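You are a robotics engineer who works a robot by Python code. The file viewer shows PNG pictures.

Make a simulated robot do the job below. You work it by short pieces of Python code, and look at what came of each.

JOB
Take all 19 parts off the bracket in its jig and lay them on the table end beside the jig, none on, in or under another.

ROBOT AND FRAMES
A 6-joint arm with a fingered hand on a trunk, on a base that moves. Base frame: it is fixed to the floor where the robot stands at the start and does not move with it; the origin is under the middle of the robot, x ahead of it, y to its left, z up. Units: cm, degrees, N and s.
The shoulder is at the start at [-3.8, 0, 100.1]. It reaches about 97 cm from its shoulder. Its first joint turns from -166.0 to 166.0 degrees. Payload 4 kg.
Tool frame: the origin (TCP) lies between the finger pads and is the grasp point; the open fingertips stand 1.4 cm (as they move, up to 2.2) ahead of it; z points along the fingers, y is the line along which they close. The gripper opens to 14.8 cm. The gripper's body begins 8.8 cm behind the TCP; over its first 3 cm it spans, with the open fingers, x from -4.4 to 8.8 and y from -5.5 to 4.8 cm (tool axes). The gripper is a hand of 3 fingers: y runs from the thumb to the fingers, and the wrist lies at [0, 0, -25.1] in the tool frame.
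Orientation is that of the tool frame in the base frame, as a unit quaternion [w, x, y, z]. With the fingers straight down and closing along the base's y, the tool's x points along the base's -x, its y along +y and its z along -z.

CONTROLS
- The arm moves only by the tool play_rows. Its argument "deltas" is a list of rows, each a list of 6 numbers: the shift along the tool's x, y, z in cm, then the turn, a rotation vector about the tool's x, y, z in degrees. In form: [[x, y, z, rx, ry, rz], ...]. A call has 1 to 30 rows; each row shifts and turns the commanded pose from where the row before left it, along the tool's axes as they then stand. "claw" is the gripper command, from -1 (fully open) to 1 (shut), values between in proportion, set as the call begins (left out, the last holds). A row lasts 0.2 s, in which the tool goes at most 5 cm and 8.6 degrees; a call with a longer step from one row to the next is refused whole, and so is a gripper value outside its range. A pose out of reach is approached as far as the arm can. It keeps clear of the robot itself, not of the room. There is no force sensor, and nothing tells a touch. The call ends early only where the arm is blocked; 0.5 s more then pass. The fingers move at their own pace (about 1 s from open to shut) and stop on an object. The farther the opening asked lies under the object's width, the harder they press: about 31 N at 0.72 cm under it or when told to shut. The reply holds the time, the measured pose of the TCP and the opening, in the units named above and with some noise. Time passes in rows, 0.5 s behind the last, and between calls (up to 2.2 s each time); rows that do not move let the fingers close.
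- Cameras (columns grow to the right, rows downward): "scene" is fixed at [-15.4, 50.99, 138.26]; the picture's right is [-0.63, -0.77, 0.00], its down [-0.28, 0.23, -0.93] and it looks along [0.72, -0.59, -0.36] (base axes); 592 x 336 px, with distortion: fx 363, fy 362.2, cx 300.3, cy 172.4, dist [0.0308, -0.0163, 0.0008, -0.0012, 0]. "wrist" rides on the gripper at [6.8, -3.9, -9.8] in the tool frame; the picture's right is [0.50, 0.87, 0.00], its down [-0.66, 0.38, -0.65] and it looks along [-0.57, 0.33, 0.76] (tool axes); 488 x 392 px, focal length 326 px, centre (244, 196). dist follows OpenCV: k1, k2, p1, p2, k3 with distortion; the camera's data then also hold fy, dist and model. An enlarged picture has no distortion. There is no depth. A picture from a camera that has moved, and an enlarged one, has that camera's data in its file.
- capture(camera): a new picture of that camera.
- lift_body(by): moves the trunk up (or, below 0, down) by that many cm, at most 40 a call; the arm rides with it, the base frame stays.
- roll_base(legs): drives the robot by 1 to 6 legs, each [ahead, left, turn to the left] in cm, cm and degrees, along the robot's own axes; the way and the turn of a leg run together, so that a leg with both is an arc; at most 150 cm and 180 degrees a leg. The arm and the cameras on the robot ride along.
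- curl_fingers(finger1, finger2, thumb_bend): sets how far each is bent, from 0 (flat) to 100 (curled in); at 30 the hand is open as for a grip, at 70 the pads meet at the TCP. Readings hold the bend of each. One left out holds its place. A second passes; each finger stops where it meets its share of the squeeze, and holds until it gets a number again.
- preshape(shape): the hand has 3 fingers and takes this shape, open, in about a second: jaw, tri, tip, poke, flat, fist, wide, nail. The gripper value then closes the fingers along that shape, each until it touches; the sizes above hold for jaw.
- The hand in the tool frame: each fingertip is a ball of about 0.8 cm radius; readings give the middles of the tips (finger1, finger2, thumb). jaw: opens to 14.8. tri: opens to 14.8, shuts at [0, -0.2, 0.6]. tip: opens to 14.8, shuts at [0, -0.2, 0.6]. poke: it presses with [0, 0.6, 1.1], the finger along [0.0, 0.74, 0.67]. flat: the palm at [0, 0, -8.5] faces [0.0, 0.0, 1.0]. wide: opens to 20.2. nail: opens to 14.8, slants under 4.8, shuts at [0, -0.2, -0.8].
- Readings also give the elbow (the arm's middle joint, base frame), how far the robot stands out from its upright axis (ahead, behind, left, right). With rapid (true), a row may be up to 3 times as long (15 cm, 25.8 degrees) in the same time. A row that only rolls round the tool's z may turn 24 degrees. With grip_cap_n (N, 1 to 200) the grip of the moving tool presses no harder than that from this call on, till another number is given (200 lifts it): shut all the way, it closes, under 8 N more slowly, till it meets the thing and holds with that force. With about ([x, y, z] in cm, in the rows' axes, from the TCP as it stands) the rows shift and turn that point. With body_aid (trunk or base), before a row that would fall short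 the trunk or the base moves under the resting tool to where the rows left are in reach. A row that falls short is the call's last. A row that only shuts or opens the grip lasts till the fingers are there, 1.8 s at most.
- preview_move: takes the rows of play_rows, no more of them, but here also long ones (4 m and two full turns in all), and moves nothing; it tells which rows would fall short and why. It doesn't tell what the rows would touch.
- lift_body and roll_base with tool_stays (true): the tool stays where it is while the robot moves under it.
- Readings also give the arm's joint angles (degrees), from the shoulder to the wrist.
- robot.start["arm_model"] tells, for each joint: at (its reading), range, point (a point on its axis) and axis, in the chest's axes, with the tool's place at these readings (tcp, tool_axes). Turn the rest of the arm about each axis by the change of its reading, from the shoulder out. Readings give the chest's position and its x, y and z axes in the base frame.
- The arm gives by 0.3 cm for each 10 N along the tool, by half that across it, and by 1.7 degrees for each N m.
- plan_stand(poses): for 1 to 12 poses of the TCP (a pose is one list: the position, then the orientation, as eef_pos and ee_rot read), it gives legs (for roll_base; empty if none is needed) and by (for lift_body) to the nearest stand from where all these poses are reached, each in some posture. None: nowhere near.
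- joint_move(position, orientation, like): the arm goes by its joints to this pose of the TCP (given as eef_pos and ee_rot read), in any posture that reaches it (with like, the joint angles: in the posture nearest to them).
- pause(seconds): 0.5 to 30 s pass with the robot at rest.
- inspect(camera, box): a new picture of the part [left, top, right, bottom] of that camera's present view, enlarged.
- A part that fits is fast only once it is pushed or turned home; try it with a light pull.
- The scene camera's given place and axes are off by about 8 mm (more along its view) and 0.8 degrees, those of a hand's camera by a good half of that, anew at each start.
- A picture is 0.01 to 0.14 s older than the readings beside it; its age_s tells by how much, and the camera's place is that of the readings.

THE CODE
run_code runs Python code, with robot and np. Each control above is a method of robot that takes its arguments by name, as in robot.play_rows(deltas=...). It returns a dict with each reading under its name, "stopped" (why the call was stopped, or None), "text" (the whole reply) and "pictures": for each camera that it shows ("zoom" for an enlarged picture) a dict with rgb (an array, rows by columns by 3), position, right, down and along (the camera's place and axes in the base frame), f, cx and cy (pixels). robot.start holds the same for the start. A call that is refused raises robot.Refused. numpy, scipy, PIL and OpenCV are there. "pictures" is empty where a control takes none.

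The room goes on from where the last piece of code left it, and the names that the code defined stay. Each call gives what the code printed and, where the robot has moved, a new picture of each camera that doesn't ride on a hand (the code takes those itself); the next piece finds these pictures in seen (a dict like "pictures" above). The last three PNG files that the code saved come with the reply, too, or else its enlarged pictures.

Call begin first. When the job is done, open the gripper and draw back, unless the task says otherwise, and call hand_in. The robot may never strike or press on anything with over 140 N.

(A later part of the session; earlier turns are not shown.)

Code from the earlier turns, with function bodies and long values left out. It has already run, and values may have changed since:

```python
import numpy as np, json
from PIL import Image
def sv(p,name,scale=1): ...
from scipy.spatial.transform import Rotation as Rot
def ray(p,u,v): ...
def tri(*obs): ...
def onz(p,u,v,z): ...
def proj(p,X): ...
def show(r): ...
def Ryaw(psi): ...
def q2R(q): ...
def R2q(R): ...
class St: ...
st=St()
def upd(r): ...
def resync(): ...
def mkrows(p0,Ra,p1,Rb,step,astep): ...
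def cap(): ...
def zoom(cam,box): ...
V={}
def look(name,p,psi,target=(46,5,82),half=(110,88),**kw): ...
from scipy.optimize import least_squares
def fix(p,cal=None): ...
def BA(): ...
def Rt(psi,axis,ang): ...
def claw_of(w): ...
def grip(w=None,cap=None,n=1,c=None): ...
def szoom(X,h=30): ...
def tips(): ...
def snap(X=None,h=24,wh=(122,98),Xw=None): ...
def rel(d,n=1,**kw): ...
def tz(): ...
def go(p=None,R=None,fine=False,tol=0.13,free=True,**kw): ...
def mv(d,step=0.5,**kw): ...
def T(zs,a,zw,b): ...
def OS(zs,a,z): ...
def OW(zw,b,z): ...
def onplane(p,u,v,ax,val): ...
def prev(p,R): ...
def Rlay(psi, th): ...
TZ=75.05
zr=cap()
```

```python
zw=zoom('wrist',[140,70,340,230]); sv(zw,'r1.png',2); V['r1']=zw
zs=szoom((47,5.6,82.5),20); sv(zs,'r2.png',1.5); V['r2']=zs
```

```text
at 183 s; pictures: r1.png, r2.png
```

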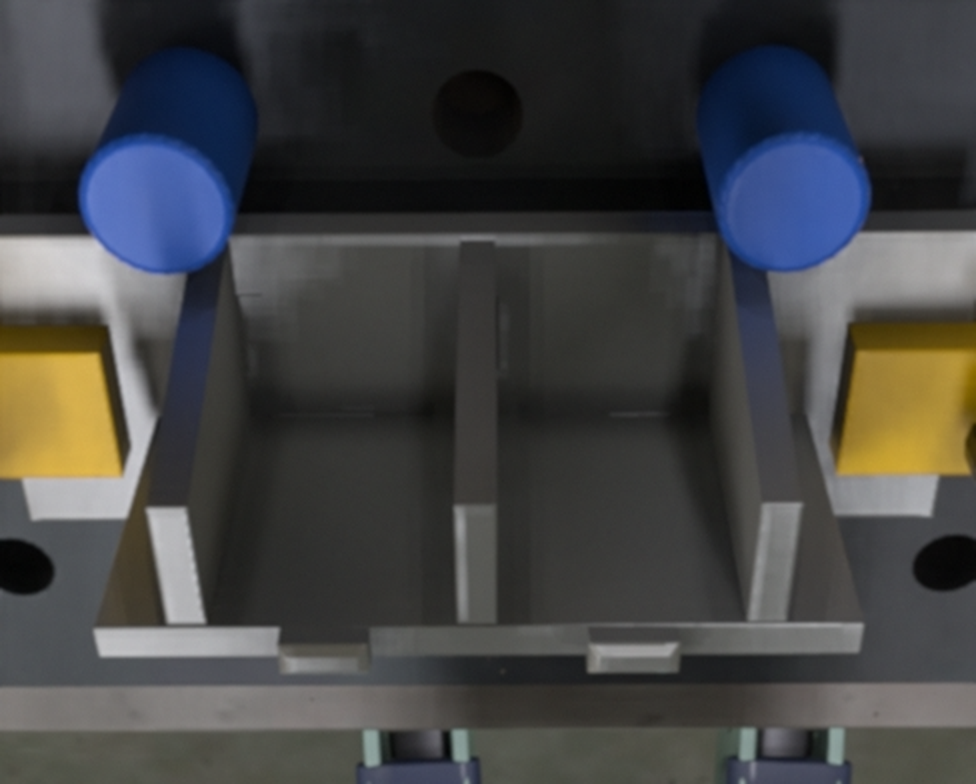

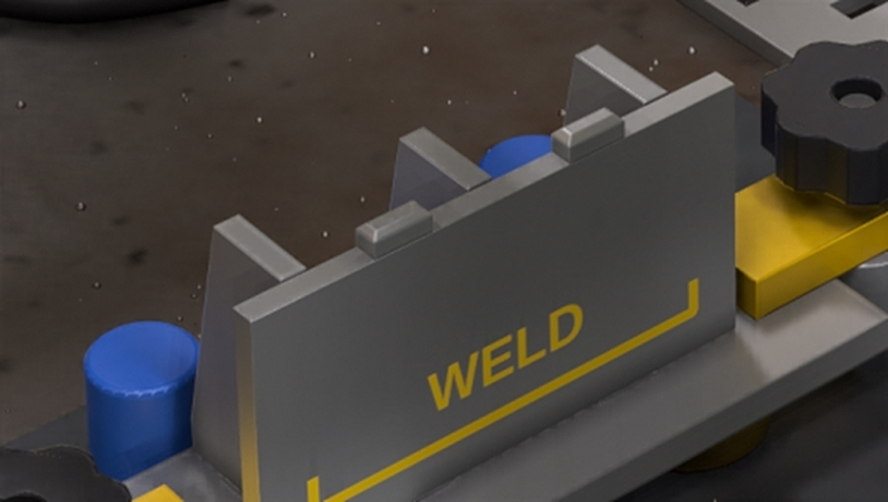

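```python
for n,a,b in [('ribL top rear +y',(213,224),(147,508)),('ribL top rear -y',(238,214),(187,508)),('ribM +y',(399,138),(454,505)),('ribM -y',(423,127),(495,505)),('ribR +y',(575,54),(761,503)),('ribR -y',(597,44),(801,503)),
 ('web L rear',(233,308),(94,629)),('web L front',(250,322),(100,656)),('web R front',(733,84),(860,651)),('web R rear',(716,71),(863,623))]:
    print(n,T(zs,a,zw,b))
print('rib bottom',OW(zw,(461,241),79.03),OW(zw,(494,241),79.03),'front',OW(zw,(460,623),85.05))
print('web bottom',OS(zs,(735,331),79.03))
print('pins',OW(zw,(154,207),80.65),OW(zw,(794,203),80.65),OW(zw,(80,195),80.65),OW(zw,(234,205),80.65))
```

```text
ribL top rear +y (array([47.99, 10.4 , 85.14]), [0.01, 0.01])
ribL top rear -y (array([47.97,  9.82, 85.11]), [0.01, 0.01])
ribM +y (array([48.01,  5.92, 85.09]), [0.01, 0.01])
ribM -y (array([48.01,  5.33, 85.09]), [0.01, 0.01])
ribR +y (array([48.04,  1.44, 85.1 ]), [0.0, 0.0])
ribR -y (array([48.04,  0.86, 85.09]), [0.0, 0.0])
web L rear (array([45.63, 11.57, 85.1 ]), [0.0, 0.0])
web L front (array([45.07, 11.57, 85.1 ]), [0.0, 0.0])
web R front (array([45.17, -0.39, 85.09]), [0.03, 0.03])
web R rear (array([45.73, -0.38, 85.09]), [0.0, 0.0])
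rib bottom [49.13  5.92 79.03] [49.12  5.36 79.03] front [45.7   5.88 85.05]
web bottom [45.17 -0.4  79.03]
pins [50.54 10.68 80.65] [50.6   0.64 80.65] [50.74 11.81 80.65] [50.57  9.42 80.65]
at 183 s; pictures: none, as the robot has not moved
```

```python
def curl(**kw):
    r=upd(robot.curl_fingers(**kw)); print('curl',r['bend'],r['fingertips'],r['eef_pos']); return r
grip(3.0,cap=15)
curl(finger2=52)
go((46.65,1.12,92),-210)
go((46.65,1.12,87.3),-210,fine=True,step=1.5); print(tips())
go((46.65,1.12,84.6),-210,fine=True,step=0.7); print(tips())
w1=zoom('wrist',[122,70,366,266])
curl(finger1=74,thumb_bend=74); print(tips())
snap((47,1.12,84),h=18)
sv(w1,'pre.png',2)
```

```text
grip 2.91 [62.0, 63.0, 62.0] [[1.95, 1.1, 0.58], [-1.86, 1.09, 0.64], [-0.01, -2.32, 0.54]] [54.02, 5.61, 94.03]
curl [62.0, 53.0, 62.0] [[1.95, 1.1, 0.58], [-3.59, 2.02, 0.57], [-0.01, -2.34, 0.61]] [54.02, 5.61, 94.03]
[[47.67 -0.82 86.78]
 [42.42  1.17 86.78]
 [47.71  3.14 86.75]]
[[47.79 -0.76 84.08]
 [42.54  1.23 84.09]
 [47.83  3.2  84.05]]
curl [67.0, 52.0, 71.0] [[0.99, 1.08, 0.61], [-3.59, 2.02, 0.57], [0.02, -0.26, 0.37]] [46.75, 1.01, 84.62]
[[47.06 -0.42 84.01]
 [42.63  1.07 84.03]
 [46.9   1.22 84.25]]
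snap 17 [46.75, 1.01, 84.62] 0.18
at 193 s; pictures: scene, s17.png, w17.png, pre.png
```

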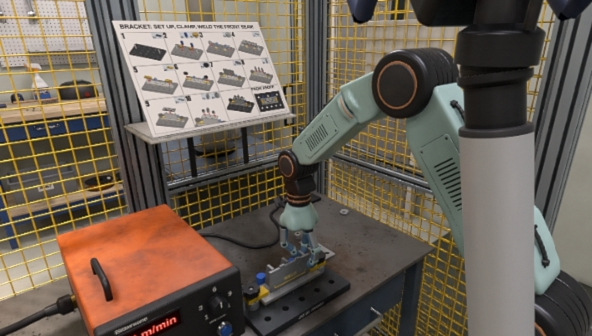

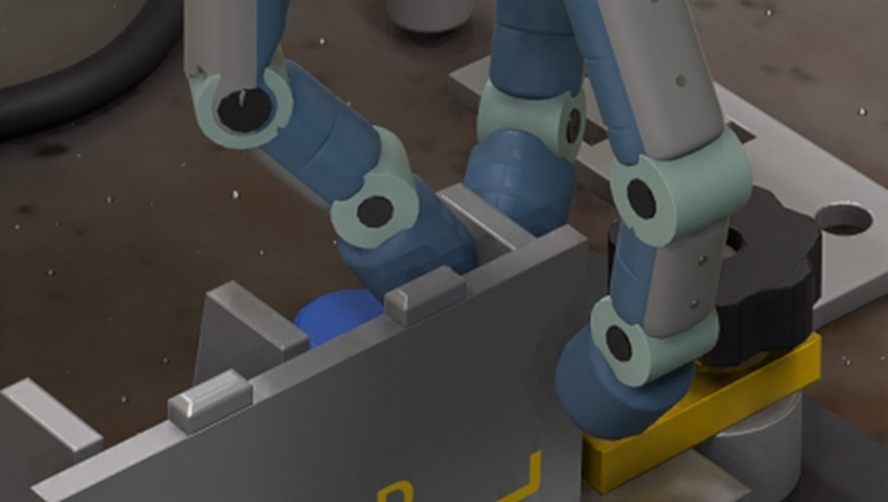

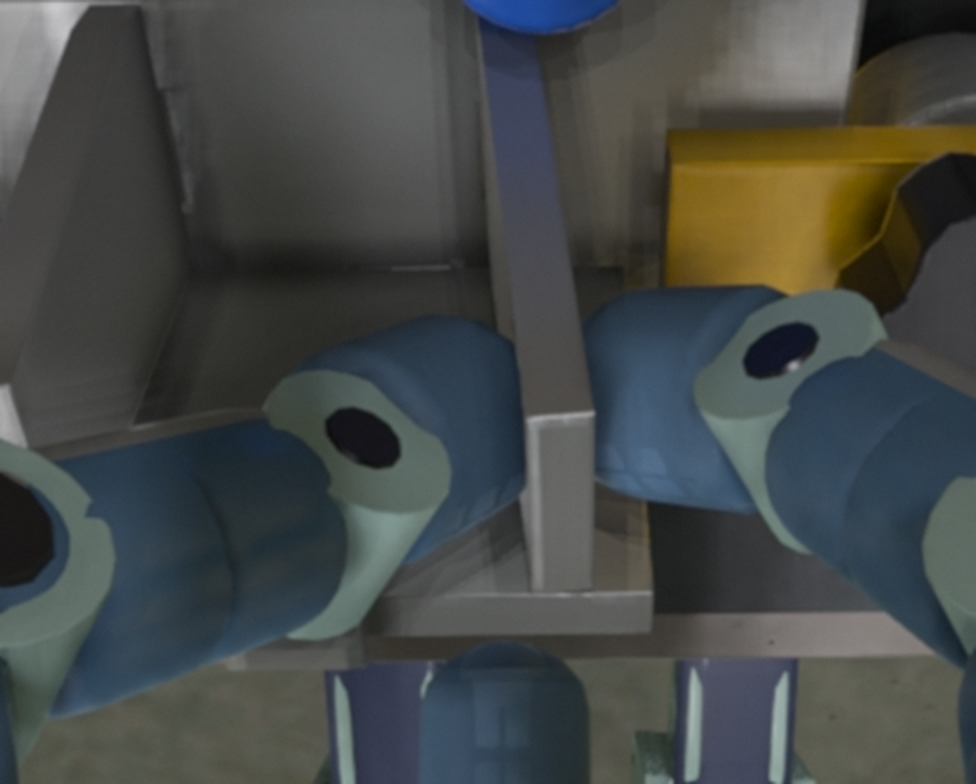

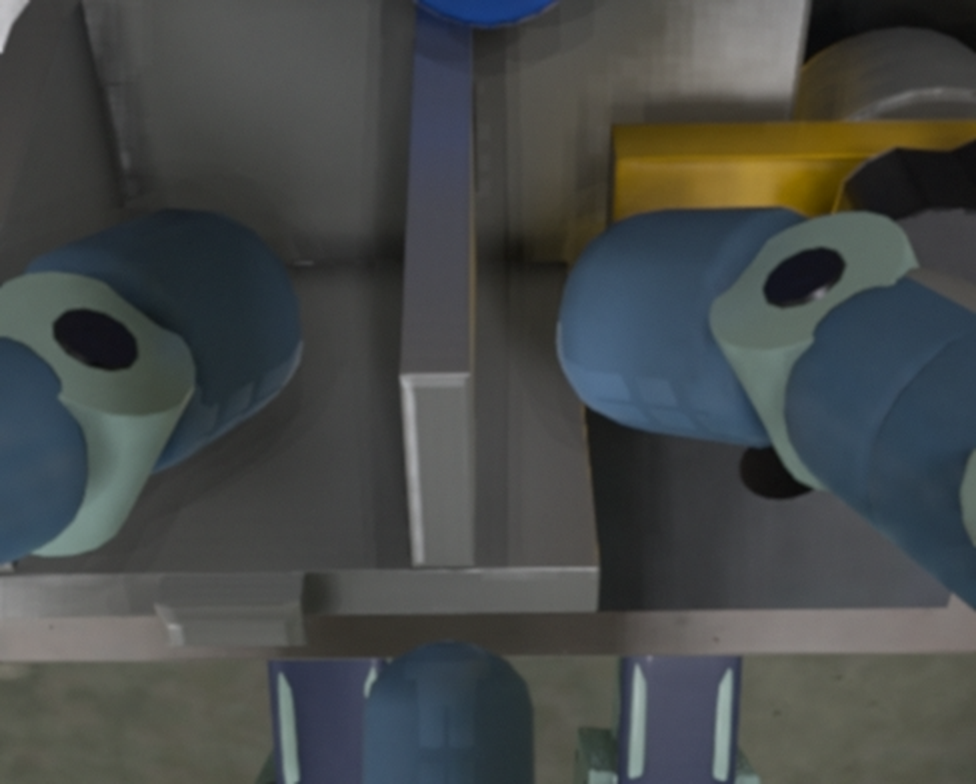

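```python
mv((0,0.7,0),0.2); print(tips())
w1=zoom('wrist',[122,70,366,266])
mv((0,0,0.7),0.15); print(tips())
w2=zoom('wrist',[122,70,366,266])
mv((0.3,0,1.3),0.3); print(tips())
Image.fromarray(np.hstack([w1['rgb'],w2['rgb']])).save('seq1.png')
snap((47,1.12,84),h=18)
```

```text
mv [46.68, 1.77, 84.68] cmd [46.65  1.82 84.6 ] w 0.2 tz 0.46
[[46.95  0.14 84.1 ]
 [42.56  1.83 84.1 ]
 [46.75  1.75 84.46]]
mv [46.64, 1.89, 85.24] cmd [46.65  1.82 85.3 ] w 0.2 tz 0.44
[[47.02  0.19 84.56]
 [42.52  1.95 84.66]
 [46.6   1.8  85.18]]
mv [46.97, 1.83, 86.66] cmd [46.95  1.82 86.6 ] w 0.25 tz 0.45
[[47.35  0.13 85.97]
 [42.85  1.89 86.08]
 [46.85  1.67 86.58]]
snap 18 [46.97, 1.83, 86.66] 0.25
at 197 s; pictures: scene, seq1.png, s18.png, w18.png
```

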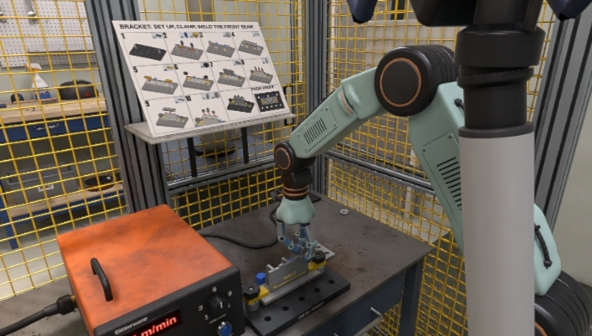

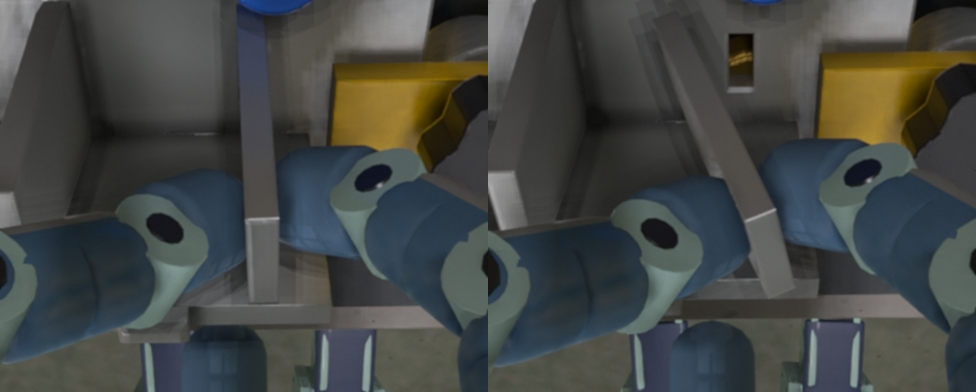

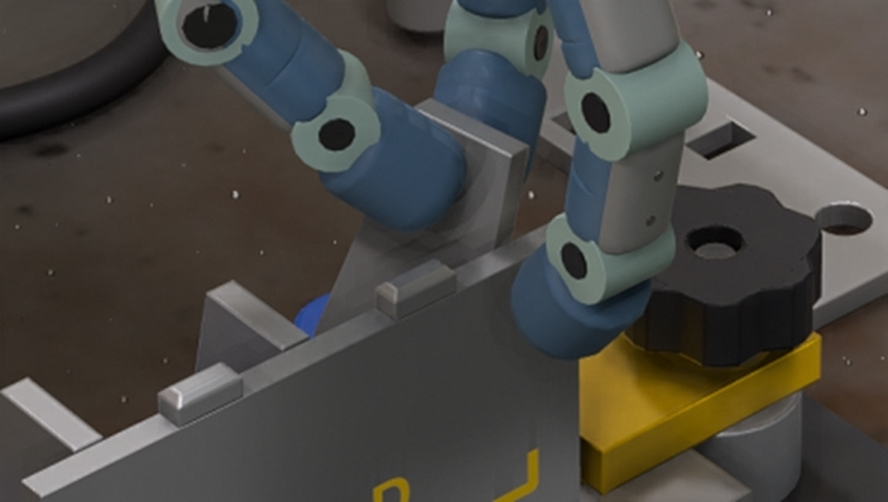

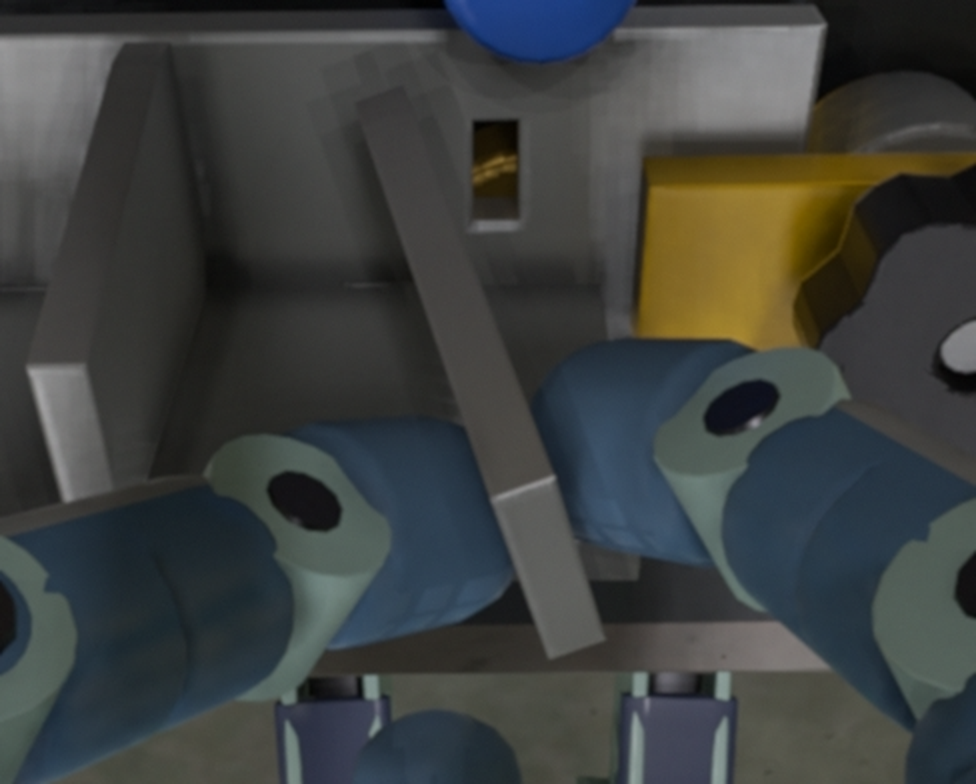

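```python
mv((0.7,-0.3,3),0.6); print(st.r['fingertips'])
mv((0.3,0,4),1); print(st.r['fingertips'])
go((52,-22,92),-120,step=2,astep=6); print(st.r['fingertips'])
go((54,-26,86),-20,step=2,astep=6); print(st.r['fingertips'])
upd(robot.pause(seconds=0.5))
zs,zw=snap(st.p+[0,0,-2.5],h=18)
```

```text
mv [47.77, 1.63, 89.56] cmd [47.65  1.52 89.6 ] w 0.43 tz 0.43
[[1.56, 0.93, 0.85], [-3.59, 2.02, 0.57], [0.05, 0.67, -0.12]]
mv [47.98, 1.58, 93.46] cmd [47.95  1.52 93.6 ] w 0.47 tz 0.19
[[1.51, 0.2, 0.59], [-3.59, 2.02, 0.57], [-0.03, 0.39, -0.6]]
[[1.51, 0.2, 0.59], [-3.59, 2.02, 0.57], [0.03, 0.27, -0.62]]
[[1.51, 0.2, 0.59], [-3.59, 2.02, 0.57], [0.03, 0.27, -0.62]]
snap 19 [54.0, -26.02, 86.01] 0.45
at 207 s; pictures: scene, s19.png, w19.png
```

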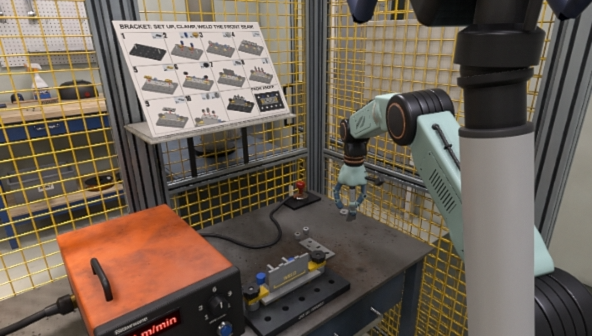

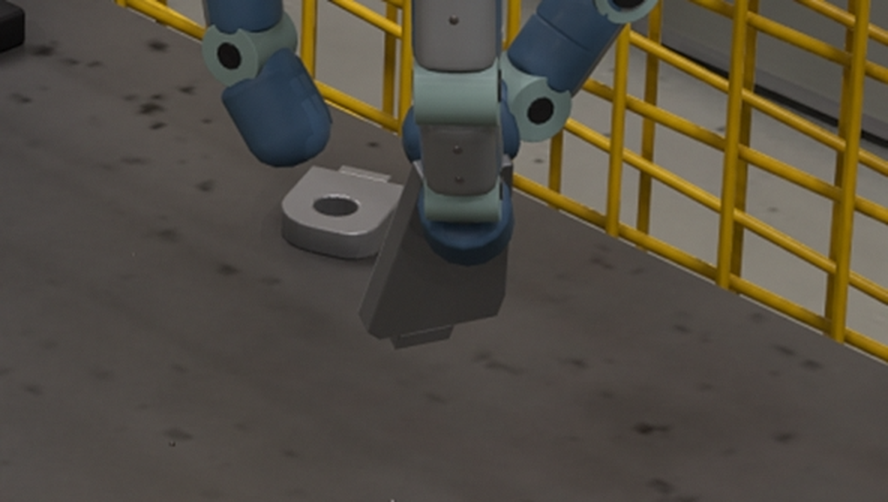

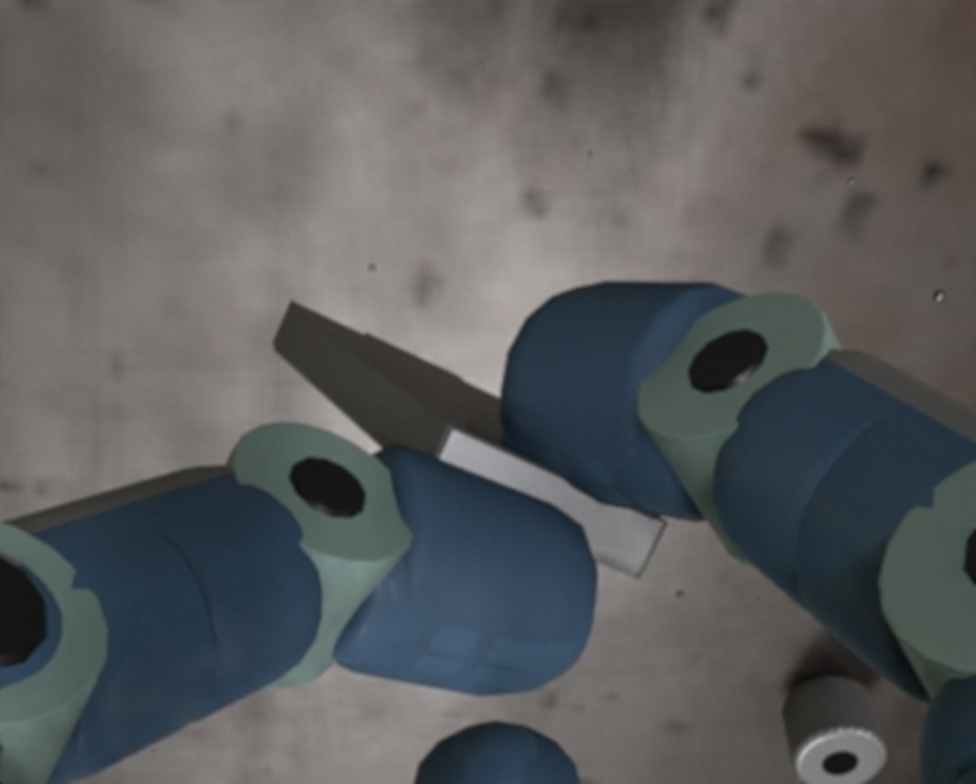

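```python
A,e=T(zs,(497,315),zw,(291,301)); print(A,e)
B,e=T(zs,(450,337),zw,(366,333)); print(B,e)
tp=tips(); print(tp)
n=tp[0]-tp[2]; n/=np.linalg.norm(n); print('n',n)
c=(tp[0]+tp[2])/2+0.3*n
def onpl(p,u,v,c,n):
    o,d=ray(fix(p),u,v); return (o+d*((c-o)@n)/(d@n)).round(2)
for a in [(497,315),(450,337),(395,348),(372,335),(360,315),(415,165)]: print(a,onpl(zs,a[0]/1.5,a[1]/1.5,c,n))
for b in [(291,301),(451,428),(666,521)]: print(b,onpl(zw,b[0]/2,b[1]/2,c,n))
```

```text
[ 54.73 -28.52  80.78] [0.01, 0.01]
[ 55.29 -27.56  80.31] [0.0, 0.0]
[[ 52.65 -25.31  85.42]
 [ 58.06 -25.35  85.43]
 [ 54.07 -25.76  86.63]]
n [-0.73992463  0.23448316 -0.63049916]
(497, 315) [ 57.39 -31.54  78.58]
(450, 337) [ 58.21 -30.81  77.9 ]
(395, 348) [ 58.63 -29.34  77.95]
(372, 335) [ 58.18 -28.03  78.97]
(360, 315) [ 57.48 -26.84  80.22]
(415, 165) [ 52.63 -23.19  87.28]
(291, 301) [ 50.87 -27.76  87.64]
(451, 428) [ 53.31 -26.43  85.27]
(666, 521) [ 54.17 -24.08  85.14]
at 207 s; pictures: none, as the robot has not moved
```

```python
def fitpose(obs,R_init,p_init):
    def res(x):
        Rm=Rot.from_rotvec(x[:3]).as_matrix()@R_init
        return np.concatenate([proj(fix(c),x[3:]+Rm@np.array(m))-np.array(uv) for c,m,uv in obs])
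    s=least_squares(res,np.r_[0,0,0,p_init]); print('fit rms',np.sqrt(np.mean(s.fun**2)).round(2))
    return Rot.from_rotvec(s.x[:3]).as_matrix()@R_init,s.x[3:]
# rib frame: x from front edge to rear, z up from shoulder, y = z cross x ; finger1 face is y=-0.3
obs=[(zw,(3.43,-.3,0),(291/2,301/2)),(zs,(3.43,-.3,0),(497/1.5,315/1.5)),(zw,(2.3,-.3,6.05),(451/2,428/2)),(zw,(0,-.3,6.05),(666/2,521/2)),(zw,(0,.3,6.05),(638/2,577/2)),(zw,(3.43,.3,0),(274/2,345/2))]
Rp,pp=fitpose(obs,Rot.from_euler('z',-110,degrees=True).as_matrix(),[56,-26,81])
print(Rp.round(2),pp.round(2))
for m in [(0,-.3,0),(0,-.3,.5),(.5,-.3,0),(1,-.3,-.5),(2.4,-.3,-.5),(0,-.3,6.05)]: print(m,(pp+Rp@m).round(2),(proj(fix(zs),pp+Rp@m)*1.5).round())
print([(Rp.T@(t-pp)).round(2) for t in tp])
```

```text
fit rms 0.64
[[-0.33  0.86 -0.4 ]
 [-0.94 -0.29  0.16]
 [ 0.03  0.43  0.9 ]] [ 56.14 -25.38  80.75]
(0, -0.3, 0) [ 55.89 -25.29  80.63] [364. 346.]
(0, -0.3, 0.5) [ 55.69 -25.21  81.08] [368. 333.]
(0.5, -0.3, 0) [ 55.72 -25.77  80.64] [383. 342.]
(1, -0.3, -0.5) [ 55.76 -26.32  80.2 ] [398. 350.]
(2.4, -0.3, -0.5) [ 55.3  -27.64  80.23] [452. 338.]
(0, -0.3, 6.05) [ 53.48 -24.31  86.09] [420. 184.]
[array([ 1.19, -1.01,  5.62]), array([-0.54,  3.64,  3.46]), array([1.19, 0.86, 6.07])]
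at 207 s; pictures: none, as the robot has not moved
```

```python
Rm=q2R(st.r['ee_rot']); pm=np.array(st.r['eef_pos'])
H=(Rm.T@Rp, Rm.T@(pp-pm))   # part in tool
def lean_pose(H,foot,C,az,th,side=-1):
    # part frame: z up its length, face with normal side*y goes down; returns tool pose
    u=np.array([np.cos(np.radians(az)),np.sin(np.radians(az)),0]); t=np.radians(th)
    z=u*np.sin(t)+np.array([0,0,1])*np.cos(t); y=side*(u*np.cos(t)-np.array([0,0,1])*np.sin(t)); x=np.cross(y,z)
    Rw=np.array([x,y,z]).T; pw=np.array(C,float)-Rw@np.array(foot)
    Rt_=Rw@H[0].T; return pw-Rt_@H[1],Rt_
foot=(1.7,-0.3,-0.5); C=np.array([61.8,-38,TZ])
p1,R1=lean_pose(H,foot,C,105,40); p2,R2=lean_pose(H,foot,C,105,68)
print(p1,R1.round(2),p2,R2.round(2))
prev(p1+[0,0,3],R1); prev(p2,R2)
```

```text
[ 61.23455761 -34.87884135  80.22289057] [[-0.24  0.97  0.09]
 [ 0.94  0.25 -0.23]
 [-0.25  0.03 -0.97]] [ 60.70177751 -32.89047896  78.13331889] [[-0.18  0.96  0.2 ]
 [ 0.72  0.26 -0.65]
 [-0.67  0.03 -0.74]]
every row is in reach
fingertips at the last pose, as now bent (base frame): [[61.1, -33.5, 82.3], [64.0, -37.8, 83.6], [61.5, -34.6, 83.8]]
every row is in reach
fingertips at the last pose, as now bent (base frame): [[60.7, -32.1, 76.7], [63.3, -35.2, 80.1], [60.9, -32.4, 78.6]]
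at 207 s; pictures: scene
```

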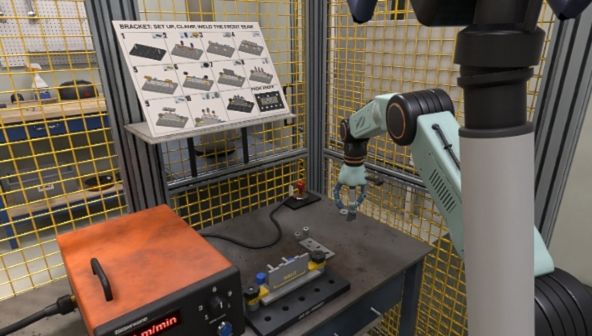

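```python
def path(poses,step=0.6,astep=3,**kw):
    rows=[];p,R=st.p,st.R
    for p_,R_ in poses: rows+=mkrows(p,R,p_,R_,step,astep); p,R=p_,R_
    for i in range(0,len(rows),30):
        r=upd(robot.play_rows(deltas=rows[i:i+30],**kw))
        if r['stopped']: print('STOPPED',r['text']); resync(); raise RuntimeError('stopped')
    st.p,st.R=p,R; print('path',r['eef_pos'],'cmd',p.round(2),r['fingertips'])
def wz(): return zoom('wrist',[122,70,366,266])['rgb']
def seq(ims,name):
    ims=list(ims)
    if len(ims)%2: ims.append(np.zeros_like(ims[0]))
    Image.fromarray(np.vstack([np.hstack(ims[i:i+2]) for i in range(0,len(ims),2)])).save(name)
go(p1+[0,0,1.5],R1,step=1.2,astep=4); print(st.r['fingertips']); a=wz()
go(p1+[0,0,0.05],R1,step=0.4,free=False); print(st.r['eef_pos'],st.r['fingertips']); b=wz()
path([lean_pose(H,foot,C,105,t) for t in np.arange(43,69,2.5)]); c=wz()
seq([a,b,c],'seq2.png')
```

```text
[[1.51, 0.2, 0.59], [-3.59, 2.02, 0.57], [0.03, 0.27, -0.62]]
[61.16, -34.94, 80.28] [[1.51, 0.2, 0.59], [-3.59, 2.02, 0.57], [0.03, 0.27, -0.62]]
path [60.72, -32.85, 78.13] cmd [ 60.7  -32.89  78.13] [[1.51, 0.2, 0.59], [-3.59, 2.02, 0.57], [0.03, 0.27, -0.62]]
at 215 s; pictures: scene, seq2.png
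```

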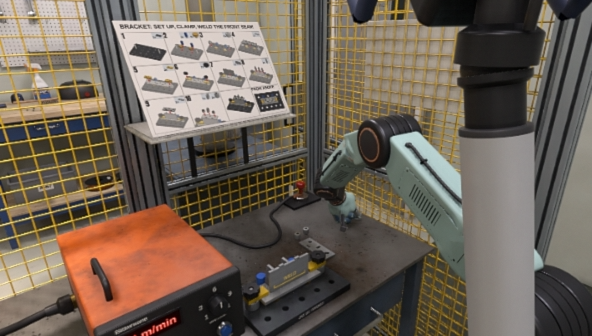

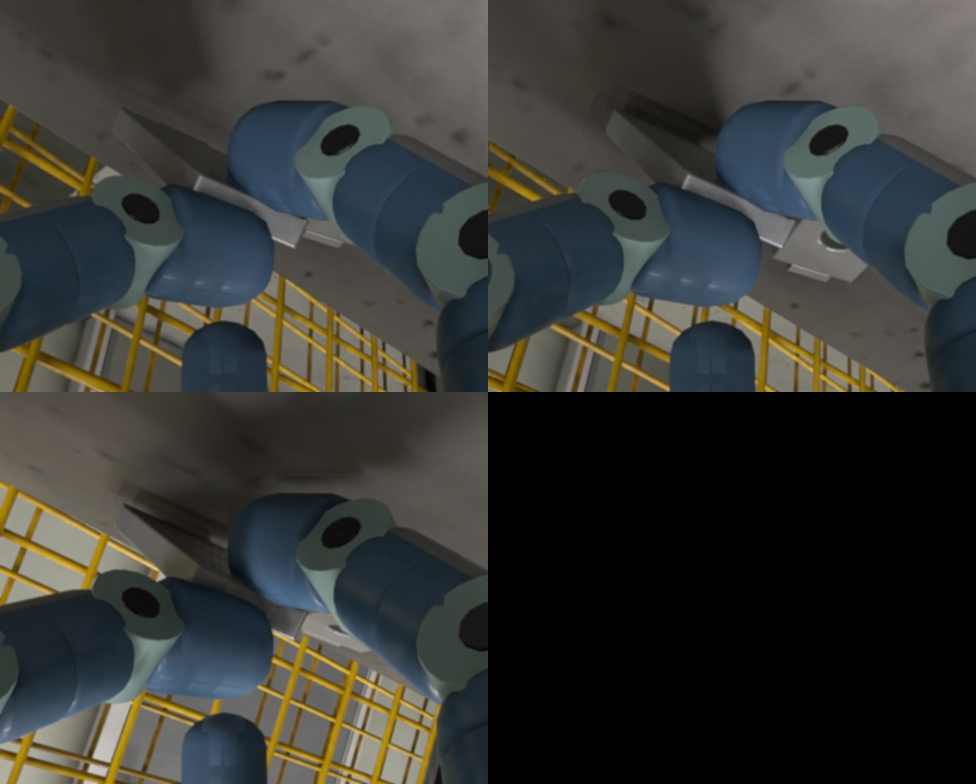

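```python
print(st.r['bend'])
curl(finger1=64,thumb_bend=58); a=wz(); print(tips())
u=np.array([np.cos(np.radians(105)),np.sin(np.radians(105)),0])
mv(u*1.5,0.25); b=wz()
mv(u*0.5+[0,0,4],1.0); c=wz()
go((55,-28,88),-20); d=cap()
seq([a,b,c,d['rgb']],'seq3.png')
zs=szoom((62,-35,75),14); sv(zs,'t1.png',1.5)
```

```text
[66.0, 52.0, 72.0]
curl [64.0, 52.0, 57.0] [[1.9, 0.15, 0.62], [-3.59, 2.02, 0.57], [0.05, -2.64, 0.45]] [60.73, -32.87, 78.16]
[[ 60.67 -31.87  76.42]
 [ 63.42 -35.28  80.23]
 [ 58.27 -33.82  77.71]]
mv [60.18, -31.48, 78.36] cmd [ 60.31 -31.44  78.13] w 2.89 tz 0.54
mv [60.16, -30.92, 82.29] cmd [ 60.18 -30.96  82.13] w 2.92 tz 0.6
go [ 55. -28.  88.] err [-0.04  0.2   0.34] [ 0.1 -0.2 -0.2] w 2.92
at 222 s; pictures: scene, seq3.png, t1.png
```

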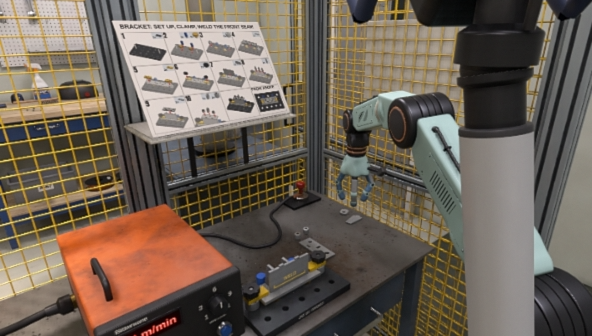

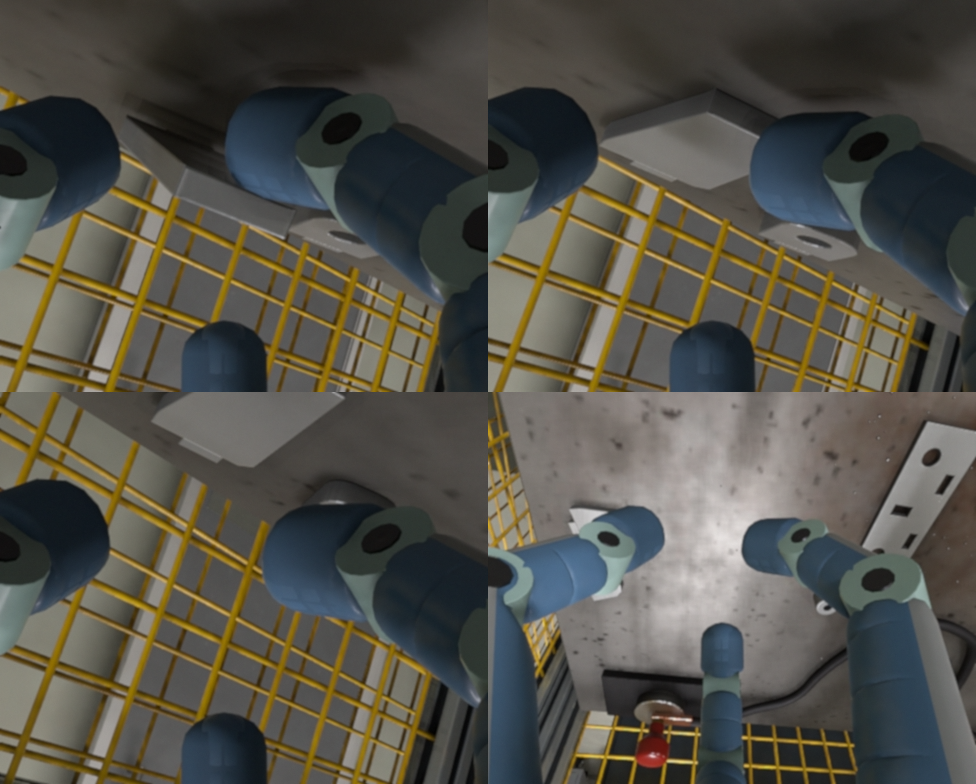

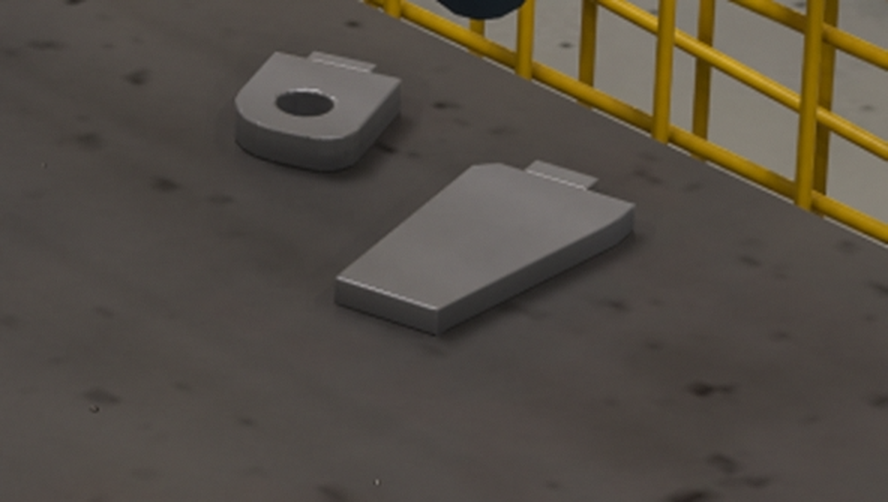

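```python
def rib_grab(y):
    go((50,-8,93),-120)
    grip(2.8,cap=15); curl(finger2=52)
    go((46.7,y+0.2,92),-210)
    go((46.7,y+0.2,87.3),-210,fine=True,step=1.5)
    go((46.7,y+0.2,84.25),-210,fine=True,step=0.7); print(tips())
    a=wz()
    curl(finger1=71,thumb_bend=69); print(tips())
    b=wz()
    return a,b
a,b=rib_grab(5.62)
seq([a,b],'seq4.png')
```

```text
grip 2.78 [63.0, 62.0, 63.0] [[1.85, 1.11, 0.63], [-1.86, 1.05, 0.57], [-0.04, -2.19, 0.66]] [49.9, -8.14, 92.89]
curl [62.0, 52.0, 63.0] [[1.85, 1.11, 0.63], [-3.56, 2.1, 0.63], [-0.04, -2.19, 0.66]] [49.9, -8.14, 92.89]
[[47.75  3.93 83.69]
 [42.62  5.83 83.76]
 [47.78  7.73 83.67]]
curl [69.0, 52.0, 68.0] [[0.72, 0.54, 0.63], [-3.54, 2.06, 0.54], [0.02, -1.1, 0.61]] [46.72, 5.82, 84.3]
[[47.07  4.99 83.67]
 [42.63  5.83 83.74]
 [47.29  6.76 83.69]]
at 236 s; pictures: scene, seq4.png
```

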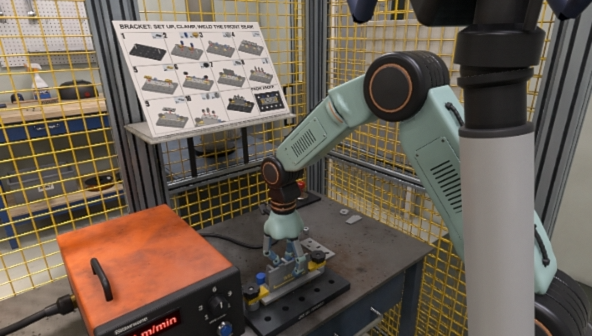

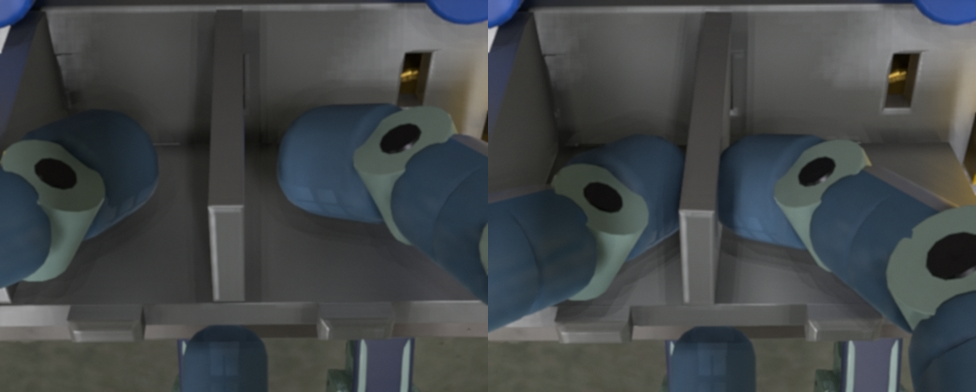

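```python
curl(finger1=72,thumb_bend=70); tp=tips(); print(tp,np.linalg.norm(tp[0]-tp[2])); a=wz()
mv((0,0,0.8),0.2); print(st.r['fingertips']); b=wz()
mv((0.4,0,1.5),0.4); print(st.r['fingertips']); c=wz()
seq([a,b,c],'seq5.png')
```

```text
curl [68.0, 52.0, 70.0] [[0.92, 0.72, 0.68], [-3.54, 2.06, 0.54], [0.04, -0.83, 0.73]] [46.73, 5.84, 84.34]
[[47.16  4.76 83.66]
 [42.64  5.85 83.78]
 [47.19  6.54 83.61]] 1.780954800100216
mv [46.82, 5.92, 85.01] cmd [46.7   5.82 85.05] w 0.19 tz 0.65
[[0.92, 0.72, 0.68], [-3.54, 2.06, 0.54], [0.04, -0.83, 0.73]]
mv [47.03, 5.68, 86.52] cmd [47.1   5.82 86.55] w 0.19 tz 0.65
[[0.92, 0.72, 0.68], [-3.54, 2.06, 0.54], [0.04, -0.83, 0.73]]
at 239 s; pictures: scene, seq5.png
```

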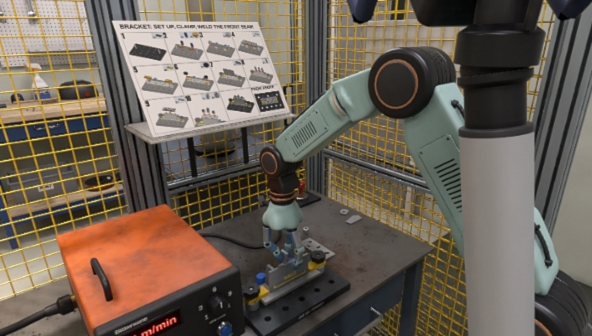

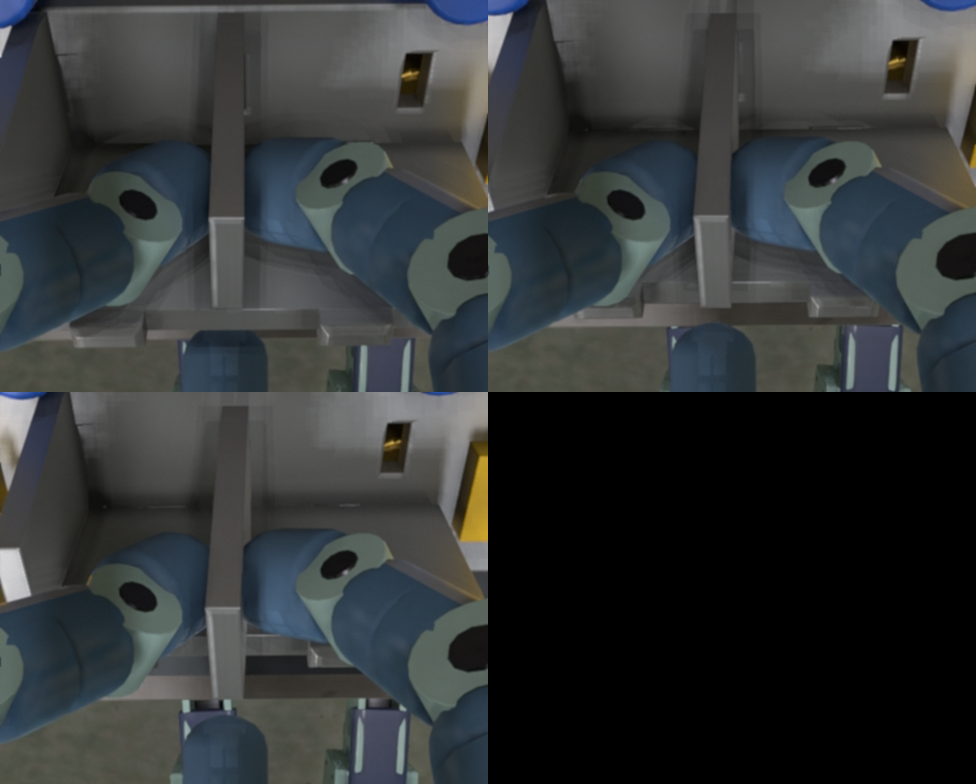

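```python
def rib_lay(H,C,az=105,thmax=58):
    mv((0.6,0,6.5),1.2)
    go((52,-20,92),-120,step=2.5,astep=7)
    p1,R1=lean_pose(H,foot,C,az,20)
    go((54,-28,87),az-120,step=2.5,astep=7)
    go(p1+[0,0,1.5],R1,step=1.5,astep=5,fine=True); a=wz(); print(st.r['fingertips'])
    go(p1,R1,step=0.4,free=False)
    path([lean_pose(H,foot,C,az,t) for t in np.linspace(23,thmax,12)],astep=3.5); b=wz()
    print(tips())
    return a,b
def rib_rel(az=105):
    curl(finger1=66,thumb_bend=58); a=wz()
    u=np.array([np.cos(np.radians(az)),np.sin(np.radians(az)),0])
    mv(u*1.2+[0,0,-0.4],0.25); b=wz()
    mv(u*2.0,0.3); c=wz()
    mv(u*0.5+[0,0,4],1.0)
    return a,b,c
Rm=Ryaw(-210); H=(Rm.T@np.eye(3),Rm.T@(np.array([45.7,5.64,79.03])-np.array([46.73,5.84,84.34])))
ims=rib_lay(H,(56.8,-38.3,TZ))
seq(ims,'seq6.png')
```

```text
mv [47.82, 5.77, 93.08] cmd [47.7   5.82 93.05] w 0.19 tz 0.65
[[0.92, 0.72, 0.68], [-3.54, 2.06, 0.54], [0.04, -0.83, 0.73]]
path [56.32, -33.63, 78.63] cmd [ 56.24 -33.62  78.55] [[0.92, 0.72, 0.68], [-3.54, 2.06, 0.54], [0.04, -0.83, 0.73]]
[[ 55.9  -33.74  77.35]
 [ 60.39 -33.    78.34]
 [ 56.14 -34.7   78.83]]
at 254 s; pictures: scene, seq6.png
```

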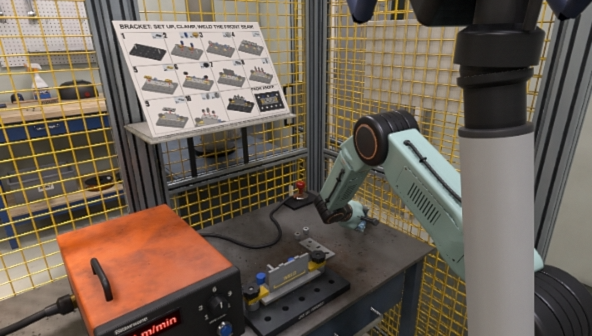

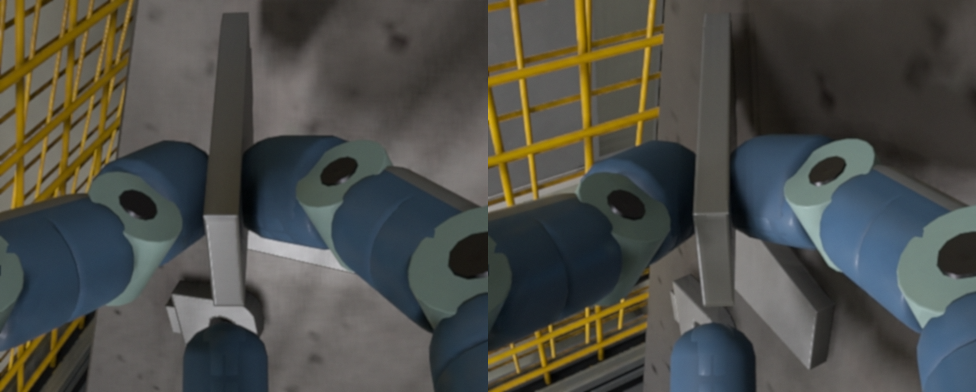

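```python
ims=rib_rel()
go((52,-26,90),-20); d=cap()
zs=szoom((59,-35,75),16); sv(zs,'t2.png',1.5)
seq(list(ims)+[d['rgb']],'seq7.png')
def rib_grab(y):
    go((50,-8,93),-120)
    grip(2.8,cap=15); curl(finger2=52)
    go((46.7,y+0.2,92),-210)
    go((46.7,y+0.2,87.3),-210,fine=True,step=1.5)
    go((46.7,y+0.2,84.25),-210,fine=True,step=0.7); print(tips())
    a=wz()
    curl(finger1=71,thumb_bend=69); curl(finger1=72,thumb_bend=70); print(tips())
    b=wz()
    return a,b
a,b=rib_grab(10.12)
pg=np.array(st.r['eef_pos'])
mv((0,0,0.8),0.2); print(st.r['fingertips']); c=wz()
mv((0.4,0,1.5),0.4); print(st.r['fingertips']); d=wz()
seq([a,b,c,d],'seq8.png')
```

```text
curl [67.0, 52.0, 59.0] [[0.97, 0.59, 0.67], [-3.54, 2.06, 0.54], [-0.03, -3.15, 0.7]] [56.33, -33.65, 78.64]
mv [56.04, -32.47, 78.28] cmd [ 55.93 -32.46  78.15] w 2.63 tz 0.69
mv [55.65, -30.66, 78.22] cmd [ 55.41 -30.53  78.15] w 2.67 tz 0.6
mv [55.27, -30.15, 82.04] cmd [ 55.28 -30.05  82.15] w 2.67 tz 0.6
grip 3.35 [64.0, 59.0, 61.0] [[1.83, 1.02, 0.49], [-2.39, 1.42, 0.49], [0.07, -2.26, 0.62]] [49.99, -8.14, 93.01]
curl [62.0, 52.0, 63.0] [[1.91, 1.15, 0.62], [-3.59, 2.08, 0.51], [0.05, -2.26, 0.6]] [49.99, -8.14, 93.01]
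[[47.73  8.44 83.55]
 [42.5  10.38 83.68]
 [47.82 12.32 83.56]]
curl [68.0, 52.0, 69.0] [[0.97, 0.51, 0.74], [-3.59, 2.08, 0.51], [0.02, -1.18, 0.59]] [46.68, 10.38, 84.18]
curl [68.0, 52.0, 70.0] [[0.93, 0.74, 0.7], [-3.59, 2.08, 0.51], [0.06, -0.67, 0.63]] [46.68, 10.41, 84.22]
[[47.11  9.3  83.52]
 [42.53 10.41 83.73]
 [47.06 10.96 83.59]]
mv [46.46, 10.22, 85.07] cmd [46.7  10.32 85.05] w 0.2 tz 0.61
[[0.93, 0.74, 0.7], [-3.59, 2.08, 0.51], [0.06, -0.67, 0.63]]
mv [47.08, 10.33, 86.58] cmd [47.1  10.32 86.55] w 0.2 tz 0.62
[[0.93, 0.74, 0.7], [-3.59, 2.08, 0.51], [-0.04, -0.82, 0.65]]
at 280 s; pictures: scene, t2.png, seq7.png, seq8.png
```

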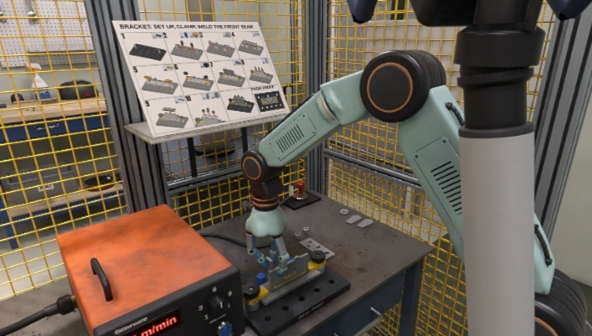

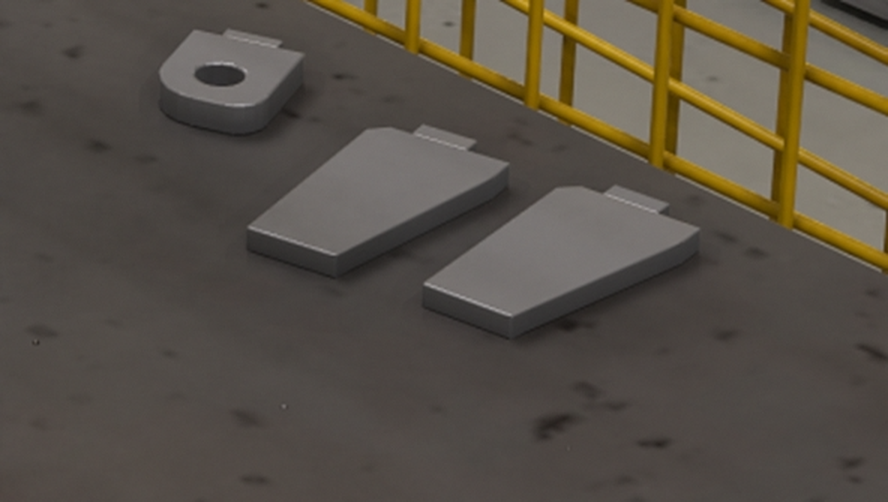

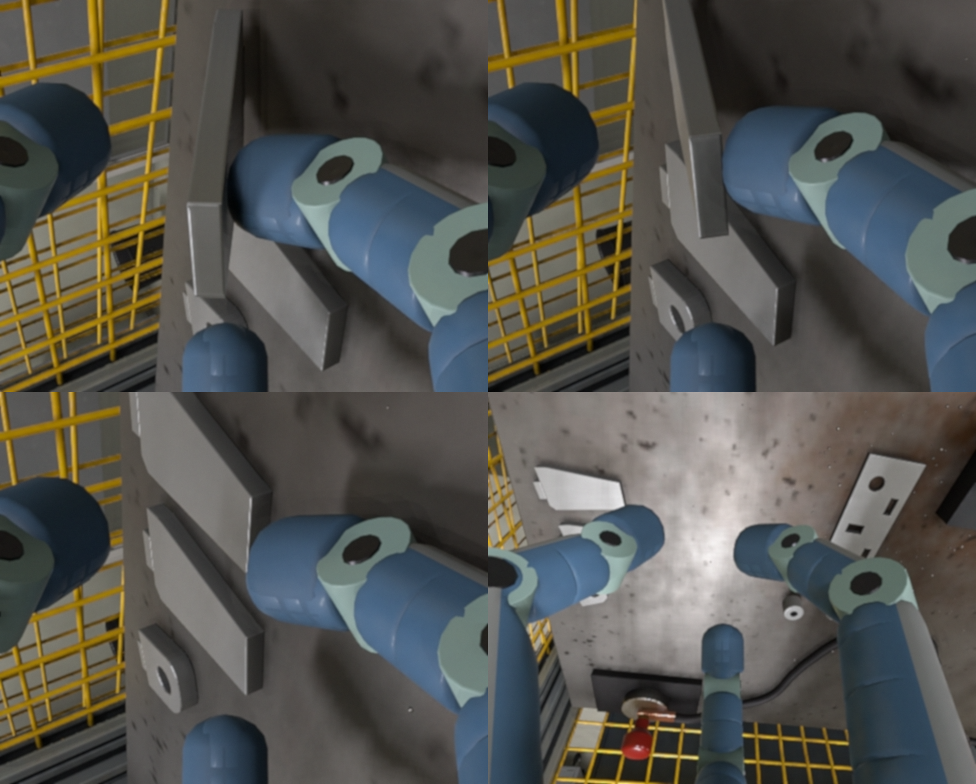

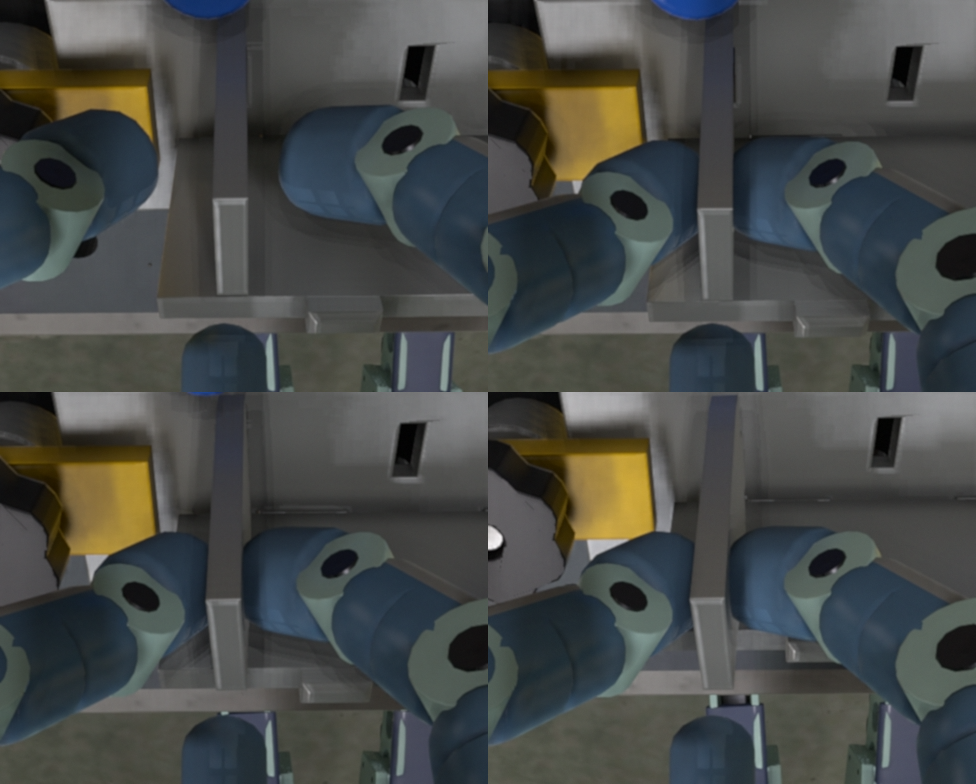

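```python
Rm=Ryaw(-210); H=(Rm.T@np.eye(3),Rm.T@(np.array([45.7,10.2,79.03])-pg))
ims=rib_lay(H,(51.9,-38.5,TZ),thmax=55)
ims2=rib_rel()
go((50,-24,92),-20); d=cap()
zs=szoom((57,-35,75),18); sv(zs,'t3.png',1.5)
seq([ims[1],ims2[1],ims2[2],d['rgb']],'seq9.png')
zs2=szoom((47,5.6,82),22); sv(zs2,'t4.png',1.5)
```

```text
mv [47.67, 10.29, 93.12] cmd [47.7  10.32 93.05] w 0.2 tz 0.62
[[0.95, 0.56, 0.75], [-3.59, 2.08, 0.51], [-0.04, -0.82, 0.65]]
go [ 52.22 -36.9   80.57] err [ 0.13 -0.04  0.27] [-0.2  0.1  0.3] w 0.17
path [51.6, -33.99, 78.77] cmd [ 51.46 -34.09  78.73] [[0.96, 0.65, 0.63], [-3.59, 2.08, 0.51], [-0.04, -0.82, 0.65]]
[[ 51.09 -34.04  77.56]
 [ 55.71 -33.31  78.46]
 [ 51.49 -35.01  79.  ]]
curl [68.0, 52.0, 59.0] [[0.88, 0.6, 0.68], [-3.59, 2.08, 0.51], [0.01, -3.18, 0.76]] [51.57, -34.03, 78.79]
mv [51.21, -32.87, 78.33] cmd [ 51.15 -32.93  78.33] w 2.75 tz 0.63
mv [50.85, -31.06, 78.43] cmd [ 50.64 -31.    78.33] w 2.66 tz 0.58
go [ 50.51 -30.52  82.33] err [ 0.27 -0.05  0.19] [0.  0.2 0.3] w 2.66
mv [50.78, -30.57, 82.52] cmd [ 50.51 -30.52  82.33] w 2.66 tz 0.58
at 305 s; pictures: scene, t3.png, seq9.png, t4.png
```

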